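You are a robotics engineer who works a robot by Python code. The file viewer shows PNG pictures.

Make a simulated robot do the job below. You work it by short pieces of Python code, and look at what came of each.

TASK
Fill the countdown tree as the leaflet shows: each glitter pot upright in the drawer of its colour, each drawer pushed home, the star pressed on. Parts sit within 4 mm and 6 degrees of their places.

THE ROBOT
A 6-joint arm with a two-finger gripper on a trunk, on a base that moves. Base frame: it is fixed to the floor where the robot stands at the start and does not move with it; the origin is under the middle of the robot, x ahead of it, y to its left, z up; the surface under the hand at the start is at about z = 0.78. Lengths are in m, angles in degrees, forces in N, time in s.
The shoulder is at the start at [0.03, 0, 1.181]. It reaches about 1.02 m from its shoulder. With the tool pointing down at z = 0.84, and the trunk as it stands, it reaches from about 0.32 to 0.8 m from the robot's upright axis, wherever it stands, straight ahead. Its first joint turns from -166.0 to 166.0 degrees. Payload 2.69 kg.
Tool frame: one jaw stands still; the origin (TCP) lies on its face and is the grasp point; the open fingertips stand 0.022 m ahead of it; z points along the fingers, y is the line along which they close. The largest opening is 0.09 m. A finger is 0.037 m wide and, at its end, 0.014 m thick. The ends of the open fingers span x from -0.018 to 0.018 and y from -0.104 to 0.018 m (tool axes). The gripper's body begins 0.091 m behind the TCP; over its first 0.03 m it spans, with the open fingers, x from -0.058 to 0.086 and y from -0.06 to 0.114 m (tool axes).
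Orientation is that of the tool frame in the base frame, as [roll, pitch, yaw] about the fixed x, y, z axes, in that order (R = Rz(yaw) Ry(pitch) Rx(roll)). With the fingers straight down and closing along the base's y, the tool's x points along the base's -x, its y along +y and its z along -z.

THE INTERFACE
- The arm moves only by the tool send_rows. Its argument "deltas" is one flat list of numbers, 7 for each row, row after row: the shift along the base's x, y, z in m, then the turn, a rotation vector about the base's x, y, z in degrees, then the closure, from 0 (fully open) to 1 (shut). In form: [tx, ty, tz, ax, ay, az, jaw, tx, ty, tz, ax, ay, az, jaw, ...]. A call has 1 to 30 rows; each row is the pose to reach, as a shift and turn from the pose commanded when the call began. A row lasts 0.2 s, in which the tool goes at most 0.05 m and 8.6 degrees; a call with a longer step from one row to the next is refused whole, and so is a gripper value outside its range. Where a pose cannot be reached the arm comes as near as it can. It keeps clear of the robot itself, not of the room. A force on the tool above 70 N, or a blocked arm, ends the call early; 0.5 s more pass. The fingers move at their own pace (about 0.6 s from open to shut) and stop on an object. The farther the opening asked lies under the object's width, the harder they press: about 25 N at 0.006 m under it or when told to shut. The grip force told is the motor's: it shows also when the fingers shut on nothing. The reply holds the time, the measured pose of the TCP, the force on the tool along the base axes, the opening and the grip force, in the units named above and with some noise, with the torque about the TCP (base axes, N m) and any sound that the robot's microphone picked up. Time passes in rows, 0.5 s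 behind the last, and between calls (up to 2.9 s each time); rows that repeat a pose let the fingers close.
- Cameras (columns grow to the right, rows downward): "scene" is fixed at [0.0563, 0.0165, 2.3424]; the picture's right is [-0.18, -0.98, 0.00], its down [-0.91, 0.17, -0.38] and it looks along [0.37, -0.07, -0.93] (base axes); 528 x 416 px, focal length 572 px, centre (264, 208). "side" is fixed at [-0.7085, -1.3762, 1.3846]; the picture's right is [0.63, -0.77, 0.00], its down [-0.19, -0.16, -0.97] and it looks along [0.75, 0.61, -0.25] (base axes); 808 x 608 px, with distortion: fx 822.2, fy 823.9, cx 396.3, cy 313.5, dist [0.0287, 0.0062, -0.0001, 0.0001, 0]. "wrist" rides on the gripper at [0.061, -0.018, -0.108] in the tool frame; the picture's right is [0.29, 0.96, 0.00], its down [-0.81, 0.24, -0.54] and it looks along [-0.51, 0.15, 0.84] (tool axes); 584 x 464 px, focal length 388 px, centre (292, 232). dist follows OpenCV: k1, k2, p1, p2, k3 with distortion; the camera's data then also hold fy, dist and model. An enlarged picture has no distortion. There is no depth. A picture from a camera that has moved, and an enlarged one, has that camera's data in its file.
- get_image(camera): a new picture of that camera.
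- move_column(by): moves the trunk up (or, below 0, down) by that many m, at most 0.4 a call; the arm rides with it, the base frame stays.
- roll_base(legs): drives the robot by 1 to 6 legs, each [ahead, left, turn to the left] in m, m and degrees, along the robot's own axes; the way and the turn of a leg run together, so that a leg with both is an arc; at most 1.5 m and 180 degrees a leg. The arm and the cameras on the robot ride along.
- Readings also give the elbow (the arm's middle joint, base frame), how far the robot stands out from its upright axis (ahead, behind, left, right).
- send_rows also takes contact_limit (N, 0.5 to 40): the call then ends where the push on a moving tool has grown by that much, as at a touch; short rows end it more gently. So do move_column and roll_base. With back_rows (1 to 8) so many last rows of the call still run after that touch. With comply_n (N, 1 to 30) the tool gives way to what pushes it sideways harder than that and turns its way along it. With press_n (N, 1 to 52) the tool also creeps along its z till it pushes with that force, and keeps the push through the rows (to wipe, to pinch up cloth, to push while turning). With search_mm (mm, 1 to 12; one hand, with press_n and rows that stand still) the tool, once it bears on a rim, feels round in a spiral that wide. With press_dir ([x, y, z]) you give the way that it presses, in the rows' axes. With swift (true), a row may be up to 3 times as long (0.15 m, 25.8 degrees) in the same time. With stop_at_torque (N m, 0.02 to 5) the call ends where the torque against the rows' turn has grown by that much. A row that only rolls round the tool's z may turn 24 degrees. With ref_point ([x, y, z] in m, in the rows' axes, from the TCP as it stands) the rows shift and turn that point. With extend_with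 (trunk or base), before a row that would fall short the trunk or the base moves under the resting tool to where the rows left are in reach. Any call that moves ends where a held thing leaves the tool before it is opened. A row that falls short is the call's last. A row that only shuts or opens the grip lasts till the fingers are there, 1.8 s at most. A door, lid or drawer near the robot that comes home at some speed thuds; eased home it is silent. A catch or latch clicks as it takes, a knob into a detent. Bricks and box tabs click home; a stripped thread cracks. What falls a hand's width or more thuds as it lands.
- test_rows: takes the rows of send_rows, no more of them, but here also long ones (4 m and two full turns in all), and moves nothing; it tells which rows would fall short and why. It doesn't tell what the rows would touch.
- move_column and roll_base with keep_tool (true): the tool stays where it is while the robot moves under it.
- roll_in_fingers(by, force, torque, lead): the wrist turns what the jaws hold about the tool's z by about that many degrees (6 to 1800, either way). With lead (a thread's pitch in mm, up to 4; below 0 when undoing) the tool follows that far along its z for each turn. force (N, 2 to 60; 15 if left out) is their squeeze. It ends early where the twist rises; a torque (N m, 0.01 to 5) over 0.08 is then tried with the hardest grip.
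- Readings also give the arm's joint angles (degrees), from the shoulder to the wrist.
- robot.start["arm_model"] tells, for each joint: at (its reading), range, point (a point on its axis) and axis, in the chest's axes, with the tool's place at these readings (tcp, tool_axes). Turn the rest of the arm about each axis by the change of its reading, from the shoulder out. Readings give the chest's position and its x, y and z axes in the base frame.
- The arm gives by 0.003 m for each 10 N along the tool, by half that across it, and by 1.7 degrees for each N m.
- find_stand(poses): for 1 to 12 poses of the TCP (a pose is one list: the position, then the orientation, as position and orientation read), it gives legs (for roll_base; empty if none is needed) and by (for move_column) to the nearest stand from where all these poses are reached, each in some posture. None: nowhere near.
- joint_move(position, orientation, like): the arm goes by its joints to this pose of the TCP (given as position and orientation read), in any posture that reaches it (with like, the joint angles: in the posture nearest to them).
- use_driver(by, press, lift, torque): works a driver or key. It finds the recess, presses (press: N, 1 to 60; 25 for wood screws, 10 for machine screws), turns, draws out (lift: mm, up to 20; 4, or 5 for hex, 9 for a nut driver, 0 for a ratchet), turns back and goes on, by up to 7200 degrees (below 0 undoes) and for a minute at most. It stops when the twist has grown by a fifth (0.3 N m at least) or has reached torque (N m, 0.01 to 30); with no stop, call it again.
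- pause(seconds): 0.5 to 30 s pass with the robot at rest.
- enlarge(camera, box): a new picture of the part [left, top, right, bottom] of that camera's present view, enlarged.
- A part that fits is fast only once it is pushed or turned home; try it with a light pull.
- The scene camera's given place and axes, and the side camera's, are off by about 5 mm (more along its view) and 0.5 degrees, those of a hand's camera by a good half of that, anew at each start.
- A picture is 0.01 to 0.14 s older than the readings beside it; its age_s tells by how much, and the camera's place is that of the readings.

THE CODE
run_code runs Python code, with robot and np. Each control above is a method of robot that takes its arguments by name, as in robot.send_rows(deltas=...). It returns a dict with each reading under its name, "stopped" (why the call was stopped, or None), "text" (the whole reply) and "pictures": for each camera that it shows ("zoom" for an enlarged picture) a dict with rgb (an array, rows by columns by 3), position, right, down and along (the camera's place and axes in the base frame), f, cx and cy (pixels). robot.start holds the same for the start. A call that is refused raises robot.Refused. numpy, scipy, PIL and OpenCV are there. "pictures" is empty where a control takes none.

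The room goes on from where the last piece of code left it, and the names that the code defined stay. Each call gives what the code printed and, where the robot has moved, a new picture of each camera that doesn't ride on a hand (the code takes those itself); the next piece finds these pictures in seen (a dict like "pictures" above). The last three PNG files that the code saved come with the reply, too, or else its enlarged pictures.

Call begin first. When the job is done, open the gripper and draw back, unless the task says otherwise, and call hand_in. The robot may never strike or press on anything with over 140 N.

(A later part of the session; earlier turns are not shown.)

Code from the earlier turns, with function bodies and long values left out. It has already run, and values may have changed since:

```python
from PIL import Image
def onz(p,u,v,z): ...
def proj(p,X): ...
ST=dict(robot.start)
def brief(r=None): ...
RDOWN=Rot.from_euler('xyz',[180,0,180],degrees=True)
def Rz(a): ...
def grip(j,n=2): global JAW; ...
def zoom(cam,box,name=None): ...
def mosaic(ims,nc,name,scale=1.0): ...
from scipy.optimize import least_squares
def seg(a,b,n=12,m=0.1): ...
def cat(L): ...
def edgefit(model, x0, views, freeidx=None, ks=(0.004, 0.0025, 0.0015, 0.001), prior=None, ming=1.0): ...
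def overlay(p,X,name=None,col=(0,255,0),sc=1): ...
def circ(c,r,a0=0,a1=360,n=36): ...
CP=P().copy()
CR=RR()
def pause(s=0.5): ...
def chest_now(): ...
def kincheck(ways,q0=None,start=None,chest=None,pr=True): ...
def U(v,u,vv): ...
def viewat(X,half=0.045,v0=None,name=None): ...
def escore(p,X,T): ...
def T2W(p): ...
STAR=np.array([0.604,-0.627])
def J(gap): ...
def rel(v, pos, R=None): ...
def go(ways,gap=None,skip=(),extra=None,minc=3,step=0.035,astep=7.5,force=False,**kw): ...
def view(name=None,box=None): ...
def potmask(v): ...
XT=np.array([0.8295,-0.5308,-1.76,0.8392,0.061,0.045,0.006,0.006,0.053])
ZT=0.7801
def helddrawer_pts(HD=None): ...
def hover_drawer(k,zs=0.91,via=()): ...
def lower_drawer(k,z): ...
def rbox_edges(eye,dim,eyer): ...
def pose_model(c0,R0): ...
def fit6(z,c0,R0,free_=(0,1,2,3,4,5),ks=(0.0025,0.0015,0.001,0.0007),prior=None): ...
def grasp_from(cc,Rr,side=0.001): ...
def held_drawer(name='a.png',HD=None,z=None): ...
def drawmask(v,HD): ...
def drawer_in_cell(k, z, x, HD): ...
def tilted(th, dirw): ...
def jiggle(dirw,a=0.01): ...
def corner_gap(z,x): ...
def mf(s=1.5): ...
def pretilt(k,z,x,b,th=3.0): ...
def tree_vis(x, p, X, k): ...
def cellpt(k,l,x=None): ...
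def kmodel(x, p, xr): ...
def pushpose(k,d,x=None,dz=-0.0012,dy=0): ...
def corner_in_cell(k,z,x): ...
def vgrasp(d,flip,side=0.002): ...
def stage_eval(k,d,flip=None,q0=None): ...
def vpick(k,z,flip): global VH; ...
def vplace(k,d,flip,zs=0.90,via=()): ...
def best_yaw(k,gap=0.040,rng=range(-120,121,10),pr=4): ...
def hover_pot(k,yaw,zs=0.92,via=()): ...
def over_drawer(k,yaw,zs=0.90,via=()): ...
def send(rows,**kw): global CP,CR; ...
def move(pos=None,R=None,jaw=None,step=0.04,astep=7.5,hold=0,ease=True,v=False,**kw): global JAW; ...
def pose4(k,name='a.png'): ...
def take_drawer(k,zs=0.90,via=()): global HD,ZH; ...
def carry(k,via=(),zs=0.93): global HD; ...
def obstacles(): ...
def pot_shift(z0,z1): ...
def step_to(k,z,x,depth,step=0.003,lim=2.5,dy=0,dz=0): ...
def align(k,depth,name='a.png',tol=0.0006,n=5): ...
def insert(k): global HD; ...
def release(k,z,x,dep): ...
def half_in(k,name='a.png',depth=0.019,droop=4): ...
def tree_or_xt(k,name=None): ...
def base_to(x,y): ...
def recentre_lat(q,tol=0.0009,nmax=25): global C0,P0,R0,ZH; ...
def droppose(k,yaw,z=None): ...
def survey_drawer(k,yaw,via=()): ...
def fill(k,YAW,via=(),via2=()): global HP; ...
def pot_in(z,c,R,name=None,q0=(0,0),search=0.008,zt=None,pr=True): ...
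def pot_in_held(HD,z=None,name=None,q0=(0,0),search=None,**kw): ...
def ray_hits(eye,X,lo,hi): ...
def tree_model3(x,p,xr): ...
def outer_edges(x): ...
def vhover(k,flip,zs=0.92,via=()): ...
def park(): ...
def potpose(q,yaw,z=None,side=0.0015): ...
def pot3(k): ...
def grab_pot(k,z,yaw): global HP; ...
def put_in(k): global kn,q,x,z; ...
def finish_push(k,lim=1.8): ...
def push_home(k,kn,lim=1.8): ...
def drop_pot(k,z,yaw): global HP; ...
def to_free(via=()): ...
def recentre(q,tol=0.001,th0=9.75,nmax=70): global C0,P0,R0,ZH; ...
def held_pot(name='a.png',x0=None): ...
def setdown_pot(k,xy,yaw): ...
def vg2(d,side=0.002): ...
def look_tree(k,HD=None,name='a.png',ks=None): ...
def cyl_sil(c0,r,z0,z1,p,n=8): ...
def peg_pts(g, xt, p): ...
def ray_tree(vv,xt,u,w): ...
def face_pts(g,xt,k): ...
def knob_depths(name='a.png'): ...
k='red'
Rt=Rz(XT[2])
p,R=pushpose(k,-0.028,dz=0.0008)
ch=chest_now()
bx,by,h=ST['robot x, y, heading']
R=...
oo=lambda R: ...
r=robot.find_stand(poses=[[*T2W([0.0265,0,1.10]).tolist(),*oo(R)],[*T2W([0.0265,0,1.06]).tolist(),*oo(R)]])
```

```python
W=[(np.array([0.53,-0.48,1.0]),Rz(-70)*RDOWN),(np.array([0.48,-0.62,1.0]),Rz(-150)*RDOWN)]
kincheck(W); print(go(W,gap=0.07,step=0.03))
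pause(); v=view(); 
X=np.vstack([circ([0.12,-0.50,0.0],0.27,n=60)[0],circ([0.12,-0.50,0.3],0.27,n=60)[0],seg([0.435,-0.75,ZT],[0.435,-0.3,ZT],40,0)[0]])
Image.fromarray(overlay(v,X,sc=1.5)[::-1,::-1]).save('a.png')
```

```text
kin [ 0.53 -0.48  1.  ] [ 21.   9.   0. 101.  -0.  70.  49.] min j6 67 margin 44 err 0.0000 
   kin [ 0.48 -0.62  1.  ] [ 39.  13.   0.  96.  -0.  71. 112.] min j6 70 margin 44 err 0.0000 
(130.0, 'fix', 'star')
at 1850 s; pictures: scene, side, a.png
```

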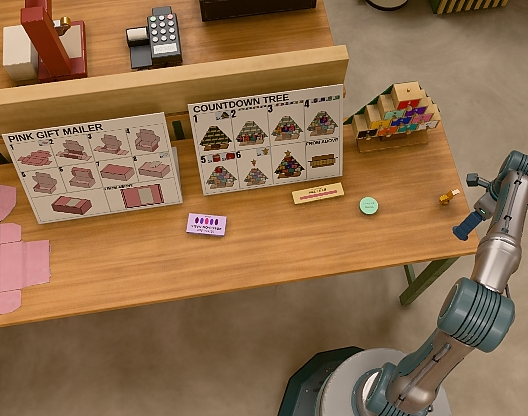

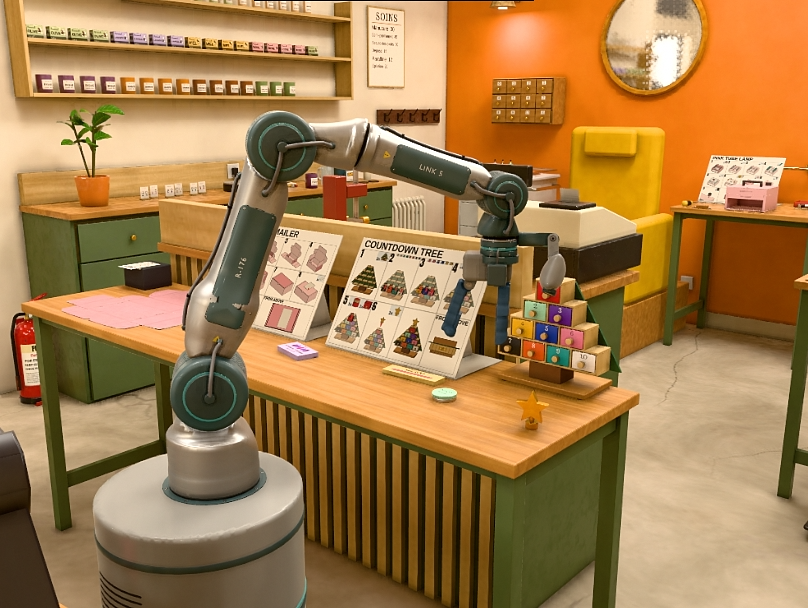

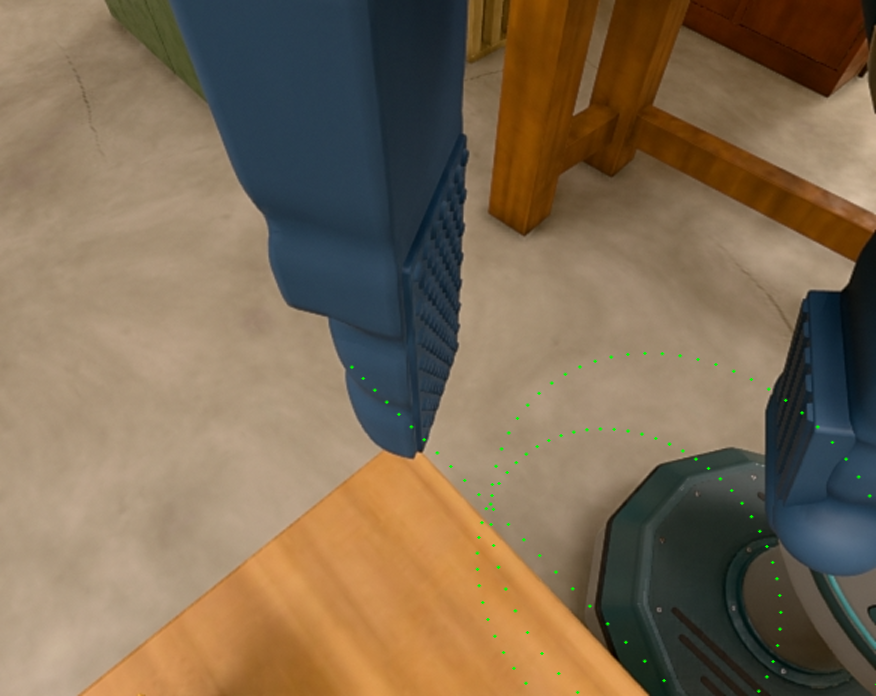

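```python
print(onz(*U(v,525/1.5,235/1.5),0.0))
print(go([(np.array([0.52,-0.48,1.0]),Rz(-70)*RDOWN),(np.array([0.52,-0.40,1.0]),RDOWN)],step=0.03))
base_to(0.12,-0.50)
SV=[]
def star_look(yaw,back=0.03,zt=0.915,side=0.025):
    R=Rz(yaw)*RDOWN; p=np.r_[STAR[:2],zt]+Rz(yaw).apply([-back,side,0])
    print(go([(np.r_[CP[:2],max(CP[2],0.93)],CR),(np.r_[p[:2],0.93],R),(p,R)],gap=0.07,step=0.03)); pause()
    v=view(); zz=viewat([*STAR[:2],ZT+0.04],0.05,v); SV.append(zz); return zz
for yw in (20,-45): star_look(yw)
mosaic([s['rgb'][::-1,::-1] for s in SV],2,'a.png')
```

```text
[-0.3458 -1.1686  0.    ]
(130.5, 'fix', 'star')
[0.1223, -0.5015, 0.8] t=1858.2 p=[0.5775, -0.5839, 1.0012] o=[-179.9, -0.1, -179.8] F=[-0.6, 0.8, -0.1] M=[-0.02, -0.03, 0.02] gap=0.0699 gf=0.1 stop=None
(30.9, 'fix', 'star')
(30.9, 'fix', 'star')
at 1865 s; pictures: scene, side, a.png
```

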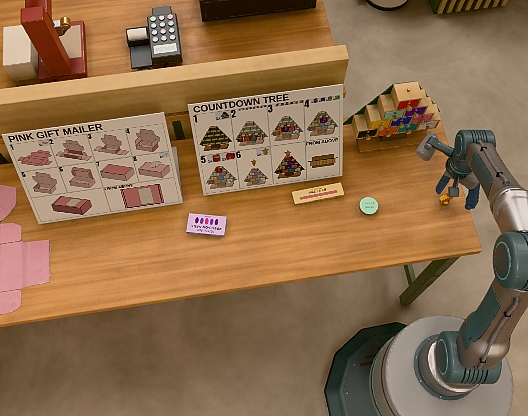

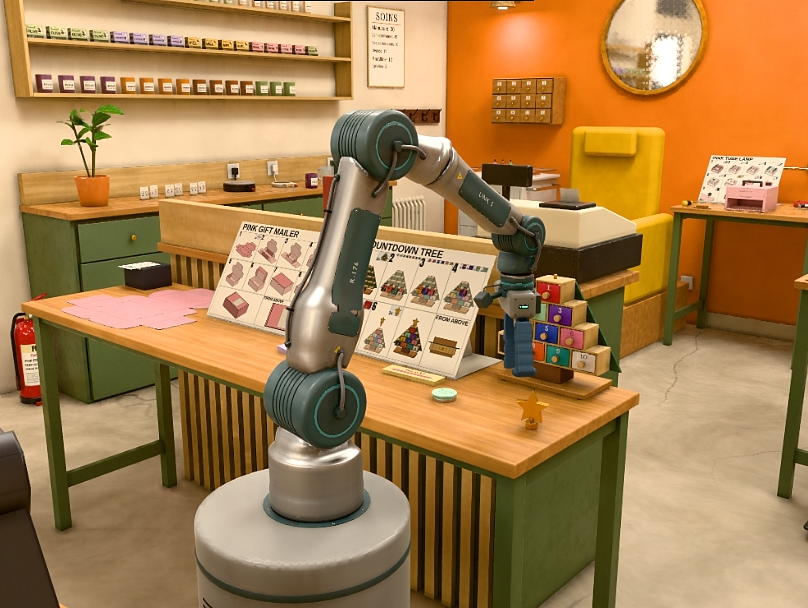

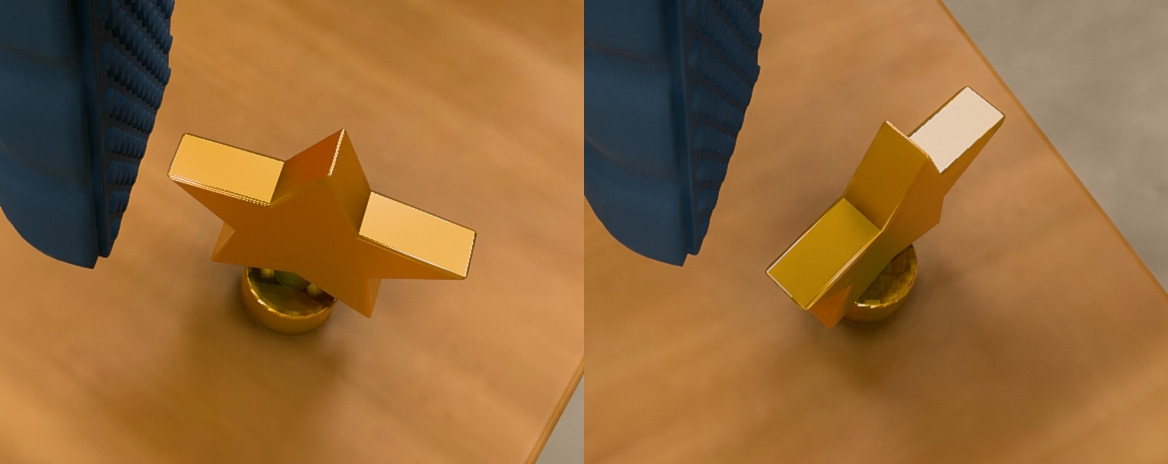

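```python
def star_vert(s):
    # s: outer r, inner r, centre height, thickness ; vertices 0..9 from the top towards +y
    a=np.radians(np.arange(10)*36); rr=np.where(np.arange(10)%2==0,s[0],s[1])
    return np.stack([rr*np.sin(a),s[2]+rr*np.cos(a)],1)
def star_pt(g,j,side):
    V=star_vert(g[3:7]); return Rz(g[2]).apply([side*g[6]/2,V[j,0],V[j,1]])+[g[0],g[1],ZT]
OB=[(0,2,-1,167,176),(0,2,1,184,133),(0,8,-1,467,279),(0,8,1,477,231),(0,0,-1,329,175),(0,0,1,344,128),(0,1,-1,270,204),(0,1,1,284,161),(0,9,-1,359,235),(0,9,1,371,191),(0,4,-1,211,261),(0,6,-1,370,319),
    (1,2,-1,221,310),(1,2,1,182,272),(1,0,-1,345,154),(1,0,1,303,120),(1,8,-1,421,116),(1,8,1,383,86),(1,4,-1,247,329)]
def f(g):
    out=[]
    for vi,j,sd_,u,w in OB:
        X=star_pt(g,j,sd_)+(np.r_[g[7:9],0] if vi==1 else 0)
        out+=list(proj(SV[vi],X)[0]-[584-u,464-w])
    return np.r_[out,g[7:9]*1000]
s=least_squares(f,[0.604,-0.627,20,0.033,0.016,0.045,0.010,0,0],x_scale='jac'); GS_=s.x; print(GS_,np.abs(s.fun).max(),np.sqrt((s.fun**2).mean()))
ims=[]
for vi in (0,1):
    X=np.array([star_pt(GS_,j,sd_) for j in range(10) for sd_ in (1,-1)])
    X=np.vstack([X,circ([GS_[0],GS_[1],ZT],0.011)[0],circ([GS_[0],GS_[1],ZT+0.012],0.011)[0]])+(np.r_[GS_[7:9],0] if vi==1 else 0)
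    ims.append(overlay(SV[vi],X,sc=1.5)[::-1,::-1])
mosaic(ims,2,'a.png')
```

```text
[ 0.6063 -0.6297 15.2486  0.0327  0.0156  0.0444  0.0105 -0.0004  0.0001] 1.6127135121205356 0.6045900300137967
at 1865 s; pictures: a.png
```

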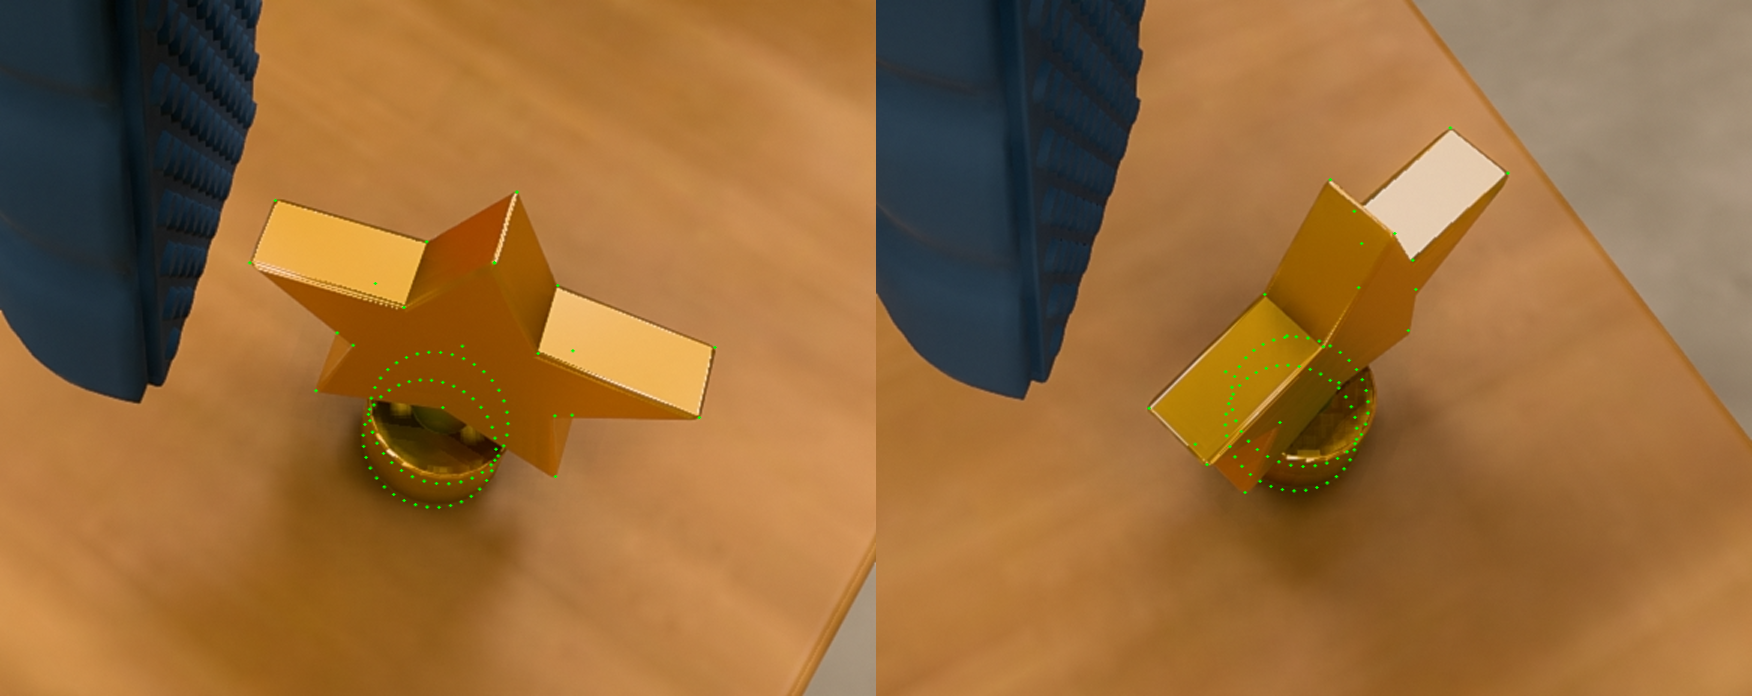

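```python
from matplotlib.path import Path as MPath
```

```text
Traceback (most recent call last):
  File "code137", line 1, in <module>
    from matplotlib.path import Path as MPath
ModuleNotFoundError: No module named 'matplotlib'
at 1865 s; pictures: none, as the robot has not moved
```

```python
def inpoly(Pts,V):
    xx,yy=Pts[...,0],Pts[...,1]; ins=np.zeros(xx.shape,bool)
    for a,b in zip(V,np.roll(V,-1,0)):
        if a[1]==b[1]: continue
        ins^=((a[1]>yy)!=(b[1]>yy))&(xx<(b[0]-a[0])*(yy-a[1])/(b[1]-a[1])+a[0])
    return ins
def star_local(s,eye):
    # s: R, r, zc, thick, socket r, socket h ; silhouette and crease edges in star axes
    V=star_vert(s); L=[]
    for j in range(10):
        a,b=V[j],V[(j+1)%10]
        for sd_ in (1,-1): L.append(seg([sd_*s[3]/2,*a],[sd_*s[3]/2,*b],7,0.15))
        L.append(seg([-s[3]/2,*a],[s[3]/2,*a],5,0.18))
    az=np.degrees(np.arctan2(eye[1],eye[0]))
    L+=[circ([0,0,0.0003],s[4],az-80,az+80,24),circ([0,0,s[5]-0.0004],s[4],az+95,az+265,24)]
    L+=cyl_sil(np.zeros(3),s[4],0.001,s[5]-0.001,{'position':eye},5)[0]
    return cat(L)
def star_vis(s,eye,X):
    d=eye-X; d/=np.linalg.norm(d,axis=1)[:,None]; t=np.arange(0.0008,0.09,0.0005)
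    Q=X[:,None,:]+d[:,None,:]*t[None,:,None]
    V=star_vert([s[0]-0.0003,s[1]-0.0002,s[2]])
    hit=(np.abs(Q[...,0])<s[3]/2-0.0001)&inpoly(Q[...,1:],V)
    rr=np.hypot(Q[...,0],Q[...,1]); hit|=(rr<s[4]-0.0004)&(Q[...,2]<s[5]-0.0006)&(Q[...,2]>0); hit|=(rr<0.0045)&(Q[...,2]<0.03)&(Q[...,2]>0)
    return ~hit.any(1)
def star_model(pose):
    # pose(x,view)->(origin,rotation,sizes)
    cache={}
    def m(xx,p,xr):
        key=(id(p),np.asarray(xr).tobytes())
        if key not in cache:
            o,Rr,s=pose(xr,p); eye=Rr.inv().apply(p['position']-o); cache[key]=(eye,star_vis(s,eye,star_local(s,eye)[0]))
        eye,vis=cache[key]; o,Rr,s=pose(xx,p); X,T=star_local(s,eye)
        return Rr.apply(X[vis])+o,Rr.apply(T[vis])
    return m
def pose2(g,p): return np.array([g[0],g[1],ZT])+(g[9:12] if p is SV[1] else 0)+[0,0,g[12]],Rz(g[2]),g[3:9]
m=star_model(pose2); g0=np.r_[GS_[:7],0.0112,0.013,GS_[7:9],0,0]
g,i_=edgefit(m,g0,SV,ks=(0.001,0.0007,0.0005),prior=lambda y:y[9:13]*1000*0.7); print(g*1000,i_)
mosaic([overlay(s_,m(g,s_,g)[0],sc=1.5)[::-1,::-1] for s_ in SV],2,'a.png')
```

```text
[  606.8711  -629.5382 15059.3573    32.8514    15.7232    42.7261    10.8379    11.1567    16.6769    -0.6794    -0.4549     0.0641     0.1149] {'n': 298, 'med': 0.114, 'inl': 1.0}
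at 1865 s; pictures: a.png
```

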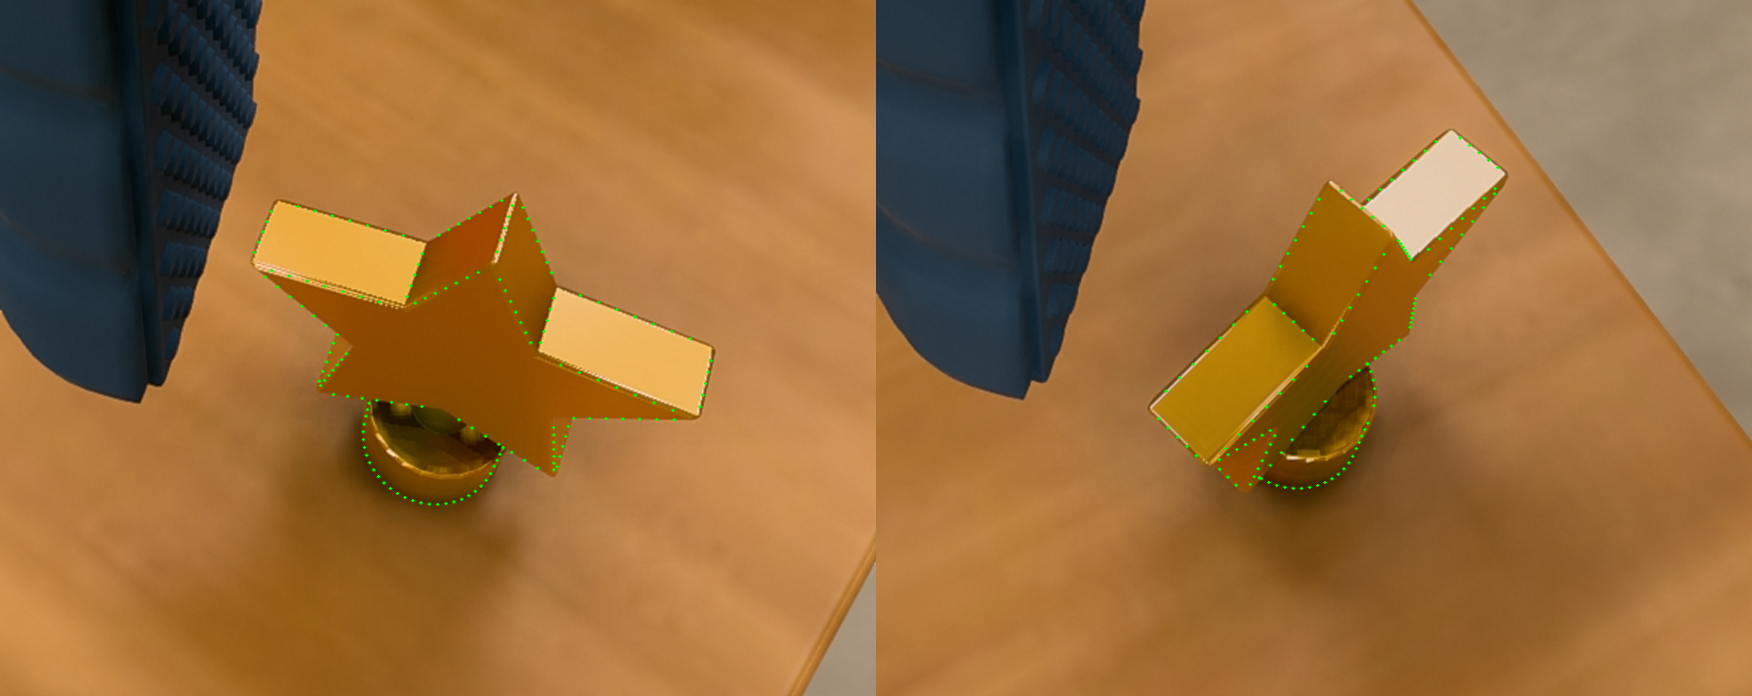

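```python
SZ=zoom('side',[492,380,572,440]); SZ['nomask']=True
print(SZ.keys())
def pose3(g,p):
    o=np.array([g[0],g[1],ZT+g[12]])
    if p is SV[1]: o=o+g[9:12]
    if p is SZ: o=o+g[13]*SZ['right']+g[14]*SZ['down']
    return o,Rz(g[2]),g[3:9]
m=star_model(pose3); g0=np.r_[g[:5],0.0444,0.0105,0.0112,0.013,g[9:13],0,0]
# line the side picture up on the star's top corner
u0=proj(SZ,star_pt(g0,0,-1))[0]; ppm=SZ['f']/((np.r_[g0[:2],0.83]-SZ['position'])@SZ['along']); print(u0,ppm)
g0[13]=(376-u0[0])/ppm; g0[14]=(123-u0[1])/ppm
g,i_=edgefit(m,g0,[SZ],freeidx=[3,4,5,6,7,8,13,14],ks=(0.0015,0.001,0.0007,0.0005)); print(g*1000,i_)
overlay(SZ,m(g,SZ,g)[0],'b.png')
g,i_=edgefit(m,g,[SV[0],SV[1],SZ],ks=(0.001,0.0007,0.0005),prior=lambda y:y[9:13]*1000*0.7); print(g*1000,i_)
mosaic([overlay(s_,m(g,s_,g)[0],sc=1.5)[::-1,::-1] for s_ in SV],2,'a.png')
```

```text
dict_keys(['position', 'right', 'down', 'along', 'f', 'cx', 'cy', 'age_s', 'rgb', 'nomask'])
[381.6806 104.7796] 5261.56096087816
[  606.8711  -629.5382 15059.3573    33.0971    15.6569    43.6704    12.1151    10.7122    12.5338    -0.6794    -0.4549     0.0641     0.1149     0.62
     2.706 ] {'n': 79, 'med': 0.133, 'inl': 1.0}
[  608.9089  -629.0886 15030.9958    33.58      15.9994    42.7135    11.1201    10.9745    11.9299    -1.3125    -2.5569     0.0205    -4.2965     0.4932
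    -1.2577] {'n': 383, 'med': 0.117, 'inl': 0.99}
at 1865 s; pictures: b.png, a.png
```

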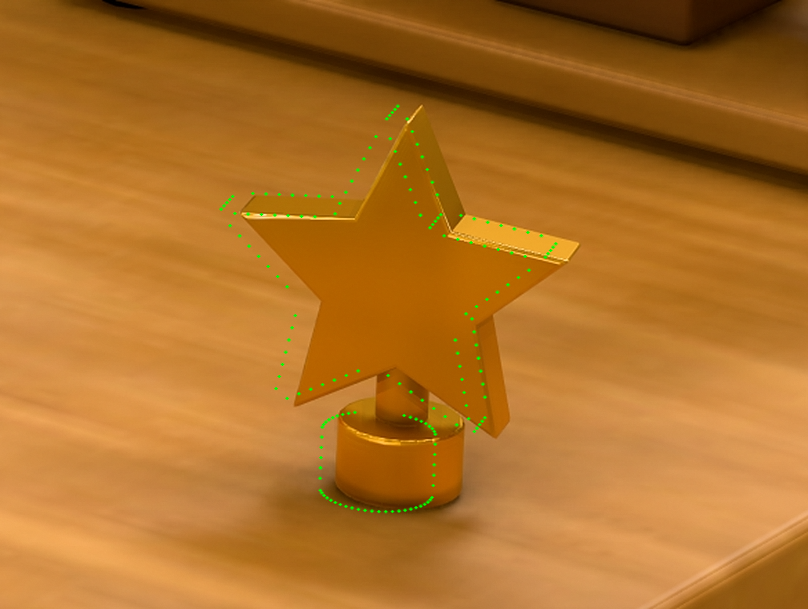

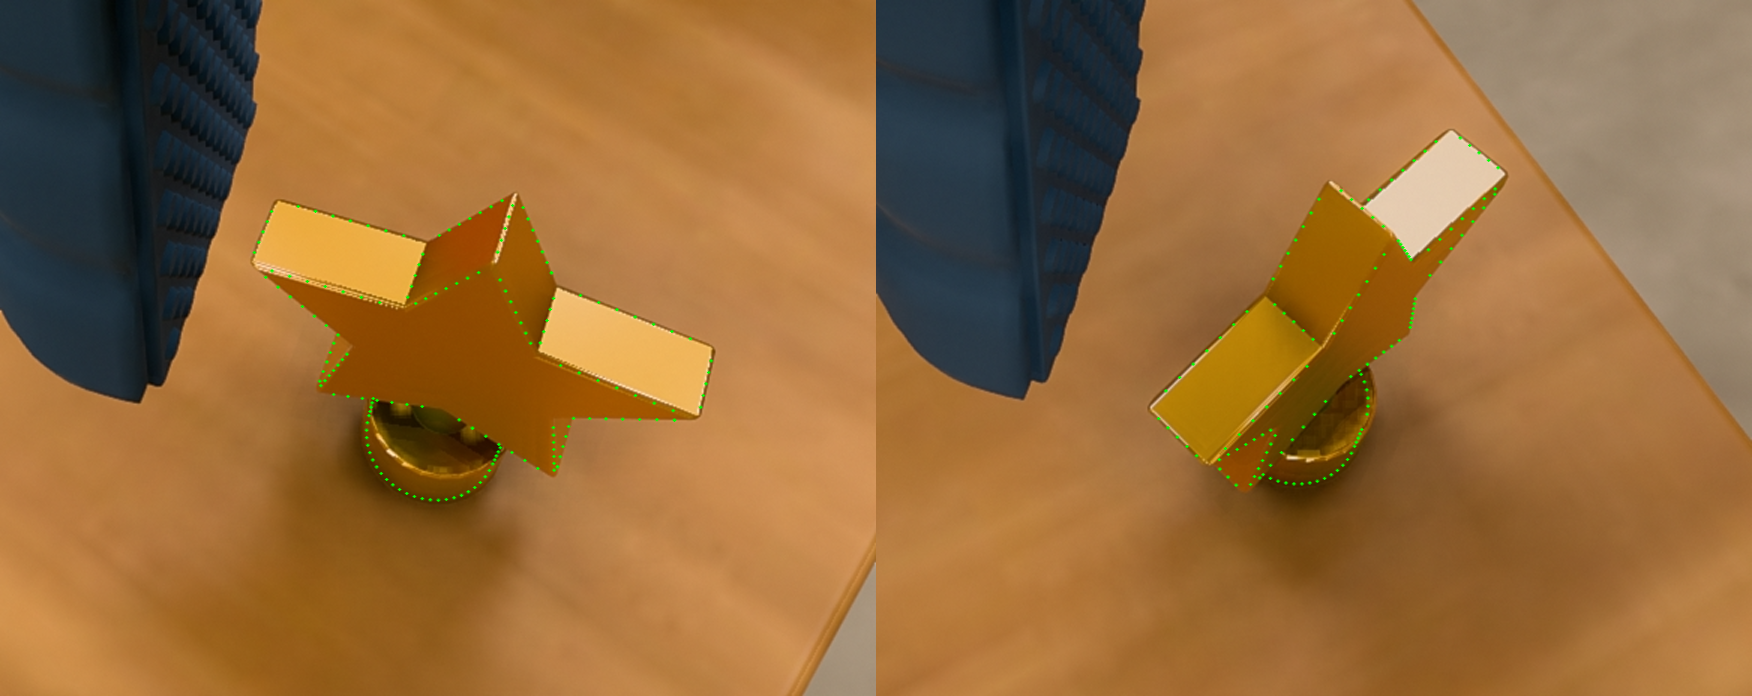

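```python
g0[13]=(407-u0[0])/ppm; g0[14]=(123-u0[1])/ppm
g,i_=edgefit(m,g0,[SZ],freeidx=[3,4,5,6,7,8,13,14],ks=(0.0012,0.001,0.0007,0.0005)); print(g*1000,i_)
overlay(SZ,m(g,SZ,g)[0],'b.png')
g,i_=edgefit(m,g,[SV[0],SV[1],SZ],ks=(0.001,0.0007,0.0005),prior=lambda y:y[9:13]*1000*0.7); print(g*1000,i_)
mosaic([overlay(s_,m(g,s_,g)[0],sc=1.5)[::-1,::-1] for s_ in SV],2,'a.png')
```

```text
[  606.8711  -629.5382 15059.3573    33.627     15.9771    42.9305    10.6603    11.9626    11.4771    -0.6794    -0.4549     0.0641     0.1149     4.8594
     2.535 ] {'n': 168, 'med': 0.033, 'inl': 1.0}
[  609.2373  -628.9743 15054.7428    33.6875    16.0015    43.0388    11.1191    11.8331    11.7924    -1.4302    -2.9283     0.0481    -5.291      4.3755
    -1.6802] {'n': 475, 'med': 0.103, 'inl': 0.99}
at 1865 s; pictures: b.png, a.png
```

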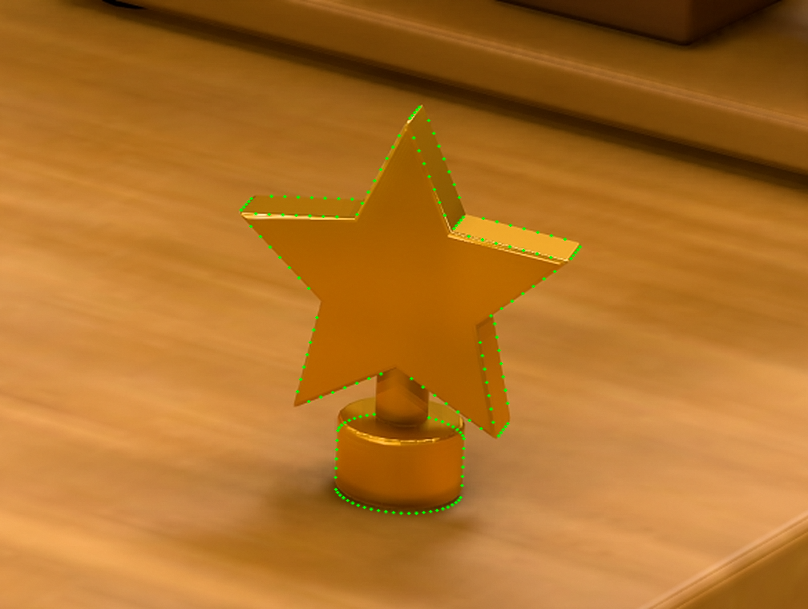

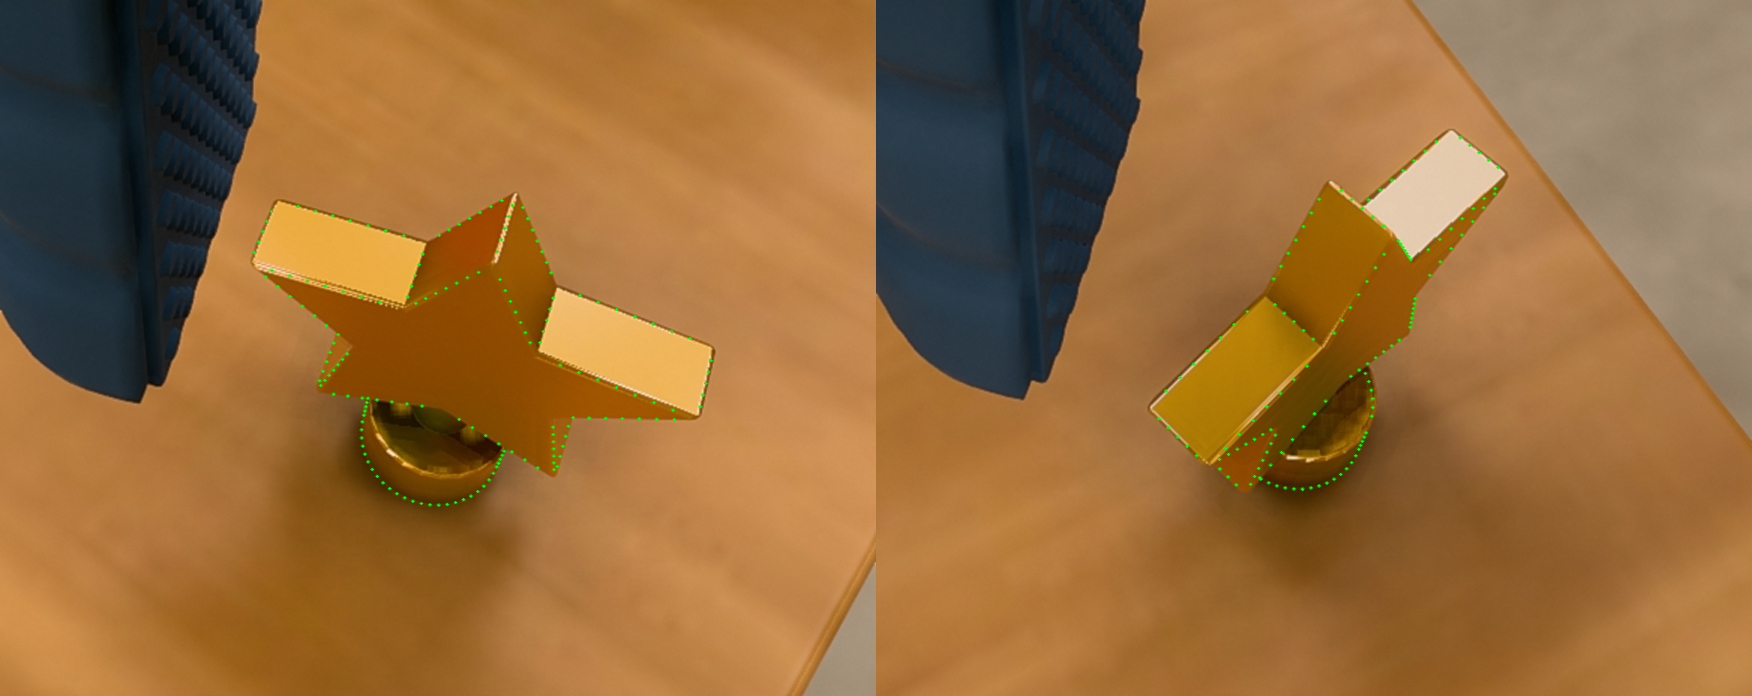

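```python
SS=np.array([0.03285,0.01572,0.0427,0.0108,0.0118,0.014]); GST=np.array([0.6066,-0.6297,15.06])
mS=star_model(lambda g,p:(np.array([g[0],g[1],ZT+g[3]]),Rz(g[2]),SS))
def look_star(name='a.png',search=0.003):
    global GST
    pause(); v=view(); zz=viewat([*GST[:2],ZT+0.045],0.04,v); g0=np.r_[GST,0]
    X,T=mS(g0,zz,g0); C=[(escore(zz,X+[dx,dy,0],T),dx,dy) for dx in np.arange(-search,search+1e-6,0.0005) for dy in np.arange(-search,search+1e-6,0.0005)]
    _,dx,dy=max(C); g0[:2]+=[dx,dy]
    g,i_=edgefit(mS,g0,[zz],ks=(0.001,0.0007,0.0005),prior=lambda y:np.r_[y[3]*1000*1.0,(y[2]-GST[2])*0.5])
    print('star',g,i_,'foot in tool',(zz['tR'].inv().apply(np.r_[g[:2],ZT+g[3]]-zz['tp'])*1000).round(2),'tp-CP',((zz['tp']-CP)*1000).round(1))
    mosaic([v['rgb'][::-1,::-1],overlay(zz,mS(g,zz,g)[0])[::-1,::-1]],2,name); GST=g[:3]; return zz
def star_grasp(side):
    R=Rz(GST[2]+90)*RDOWN; return np.r_[GST[:2],ZT+0.047]+R.apply([0,0.0056+side,0]),R
p,R=star_grasp(0.005)
W=[(np.r_[CP[:2],0.93],CR),(np.r_[p[:2],0.93],Rz(30)*RDOWN),(np.r_[p[:2],0.93],R),(p+[0,0,0.062],R)]
kincheck(W); print(go(W,gap=0.028,step=0.03))
z=look_star()
```

```text
kin [ 0.6   -0.588  0.93 ] [ 12.  11.   0. 110.  -0.  59.  34.] min j6 58 margin 37 err 0.0000 
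   kin [ 0.596 -0.632  0.93 ] [ 17.  12.   0. 108.  -0.  59. -46.] min j6 59 margin 37 err 0.0000 
   kin [ 0.596 -0.632  0.93 ] [  17.   12.    0.  108.   -0.   59. -122.] min j6 59 margin 39 err 0.0000 
   kin [ 0.596 -0.632  0.889] [  17.   15.    0.  112.   -0.   53. -122.] min j6 53 margin 35 err 0.0000 
(5.0, 'fix', 'star')
star [ 0.6058 -0.6286 15.1063 -0.0025] {'n': 157, 'med': 0.154, 'inl': 0.99} foot in tool [  0.28 -10.09 110.9 ] tp-CP [ 0.   0.9 -0.6]
at 1874 s; pictures: scene, side, a.png
```

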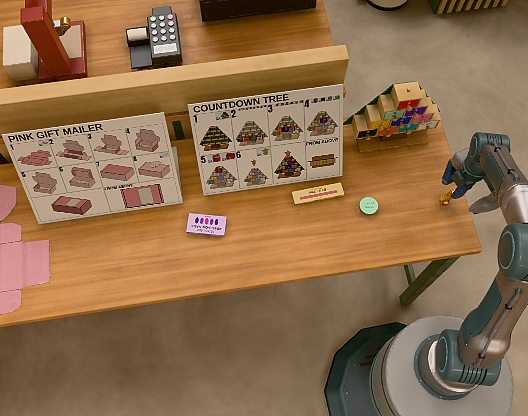

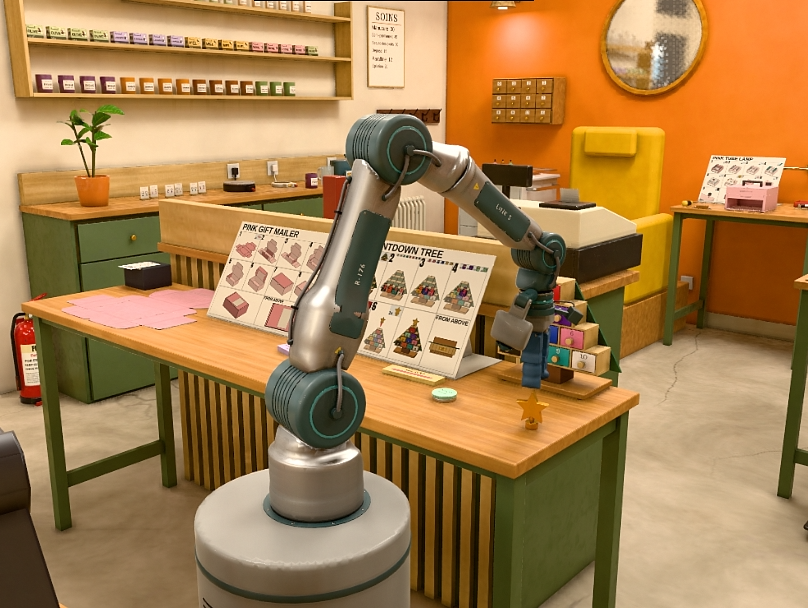

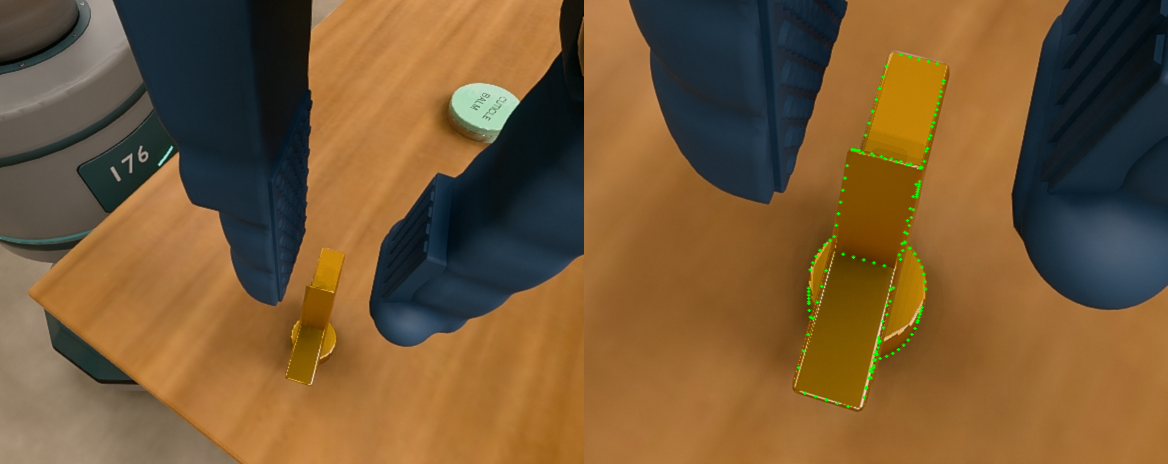

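```python
p,R=star_grasp(0.004)
move(rel(z,p),R,step=0.006,contact_limit=2.0)
if ST['stopped']: raise RuntimeError('touched')
z=look_star(search=0.002); zoom('side',[492,370,572,440],'b.png')
```

```text
star [ 0.6076 -0.6294 14.0246 -0.001 ] {'n': 129, 'med': 0.143, 'inl': 0.99} foot in tool [ -0.2 -10.7  47.9] tp-CP [ 1.  -0.6 -0.6]
at 1878 s; pictures: scene, side, a.png, b.png
```

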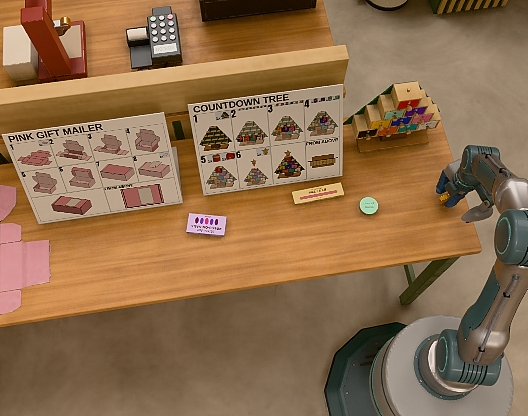

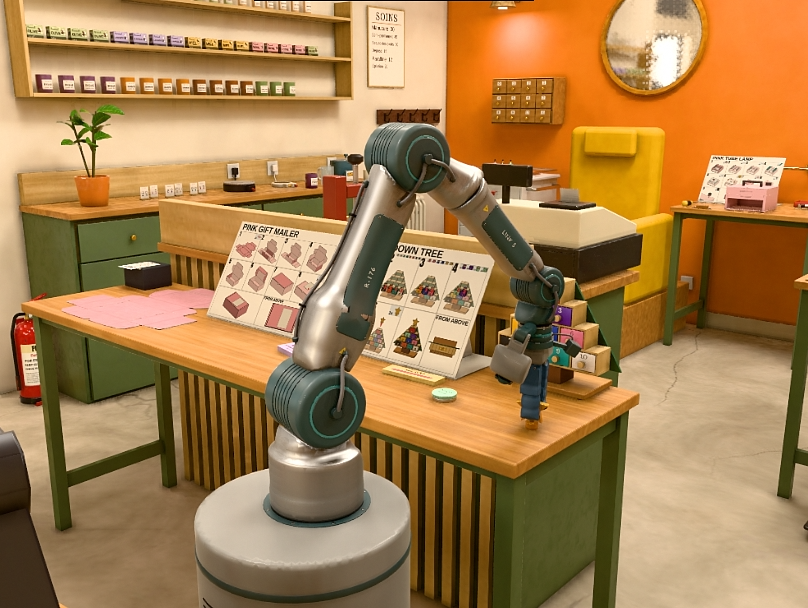

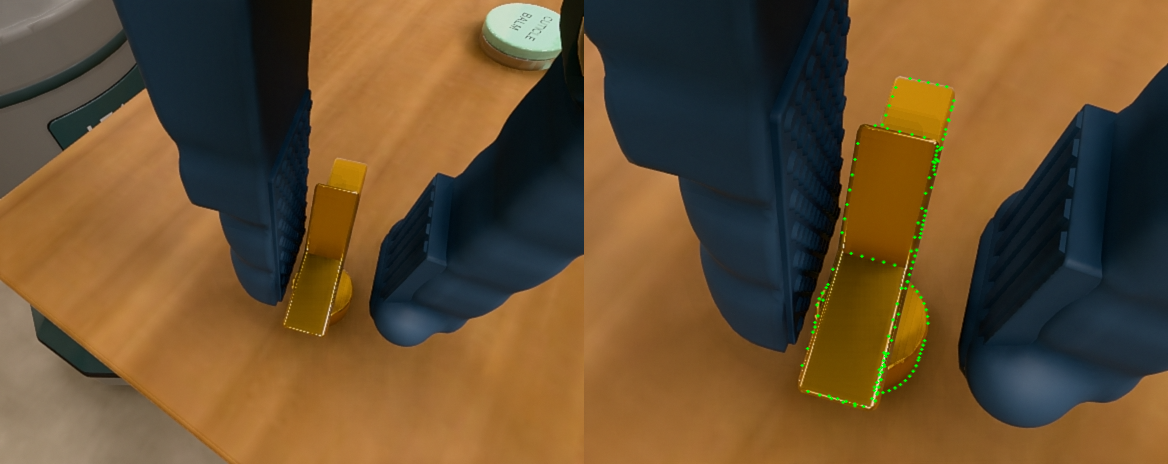

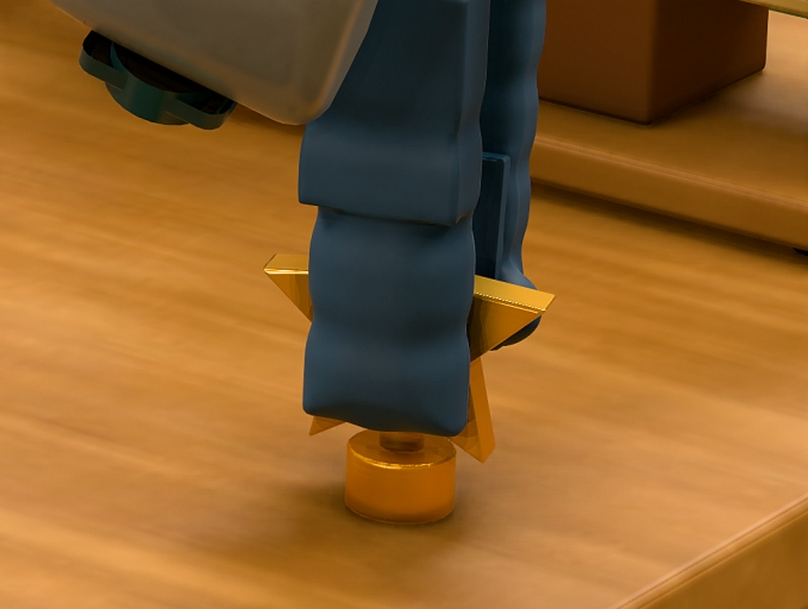

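```python
GST[2]=14.7; p,R=star_grasp(0.0013)
move(rel(z,p),R,step=0.001,contact_limit=2.0)
z=look_star(search=0.0015)
ZS0=z; FOOT0=z['tR'].inv().apply(np.r_[GST[:2],ZT]-z['tp']); print(FOOT0*1000)
if FOOT0[1]<-0.0078:
    move(CP+CR.apply([0,FOOT0[1]+0.0068,0]),step=0.001,contact_limit=2.0); z=look_star(search=0.0015); ZS0=z
for g_ in (0.022,0.018,0.0145,0.011,0.007): grip(J(g_),1); print(brief())
grip(1.0,2); print(brief())
v=view(); zz=viewat([*GST[:2],ZT+0.045],0.04,v); Image.fromarray(zz['rgb'][::-1,::-1]).save('c.png'); zoom('side',[492,370,572,440],'b.png')
```

```text
star [ 0.6081 -0.6276 14.4229 -0.0007] {'n': 112, 'med': 0.153, 'inl': 0.99} foot in tool [ 0.5  -8.05 48.7 ] tp-CP [0.5 1.1 0.3]
[ 0.4984 -8.0484 47.9642]
star [ 0.6069 -0.6286 14.3843 -0.0021] {'n': 113, 'med': 0.181, 'inl': 0.99} foot in tool [-0.03 -6.28 48.01] tp-CP [-0.1 -0.2 -1.7]
t=1882.3 p=[0.6, -0.6309, 0.8263] o=[179.8, 0.3, -75.5] F=[-1.2, -0.2, 0.0] M=[0.02, -0.01, -0.02] gap=0.0217 gf=0.0 stop=None
t=1882.9 p=[0.5998, -0.6312, 0.8261] o=[-179.8, 0.1, -75.6] F=[0.0, 0.8, -0.1] M=[0.0, 0.05, 0.03] gap=0.0177 gf=0.1 stop=None
t=1883.3 p=[0.6006, -0.6317, 0.8279] o=[-179.8, 0.1, -75.6] F=[-0.4, -0.5, 0.2] M=[-0.04, -0.01, 0.03] gap=0.0143 gf=0.4 stop=None
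t=1884.0 p=[0.6011, -0.6291, 0.8291] o=[-179.9, 0.2, -75.6] F=[-0.4, 0.5, 0.4] M=[0.0, 0.01, -0.02] gap=0.0119 gf=2.8 stop=None
t=1884.7 p=[0.601, -0.6287, 0.8286] o=[-180.0, 0.3, -75.6] F=[-0.9, -0.3, -0.5] M=[-0.01, 0.03, 0.0] gap=0.0115 gf=19.4 stop=None
t=1885.3 p=[0.6011, -0.6287, 0.8286] o=[-180.0, 0.3, -75.6] F=[-0.2, -0.4, 0.9] M=[-0.03, 0.02, 0.01] gap=0.0115 gf=18.9 stop=None
at 1885 s; pictures: scene, side, a.png, c.png, b.png
```

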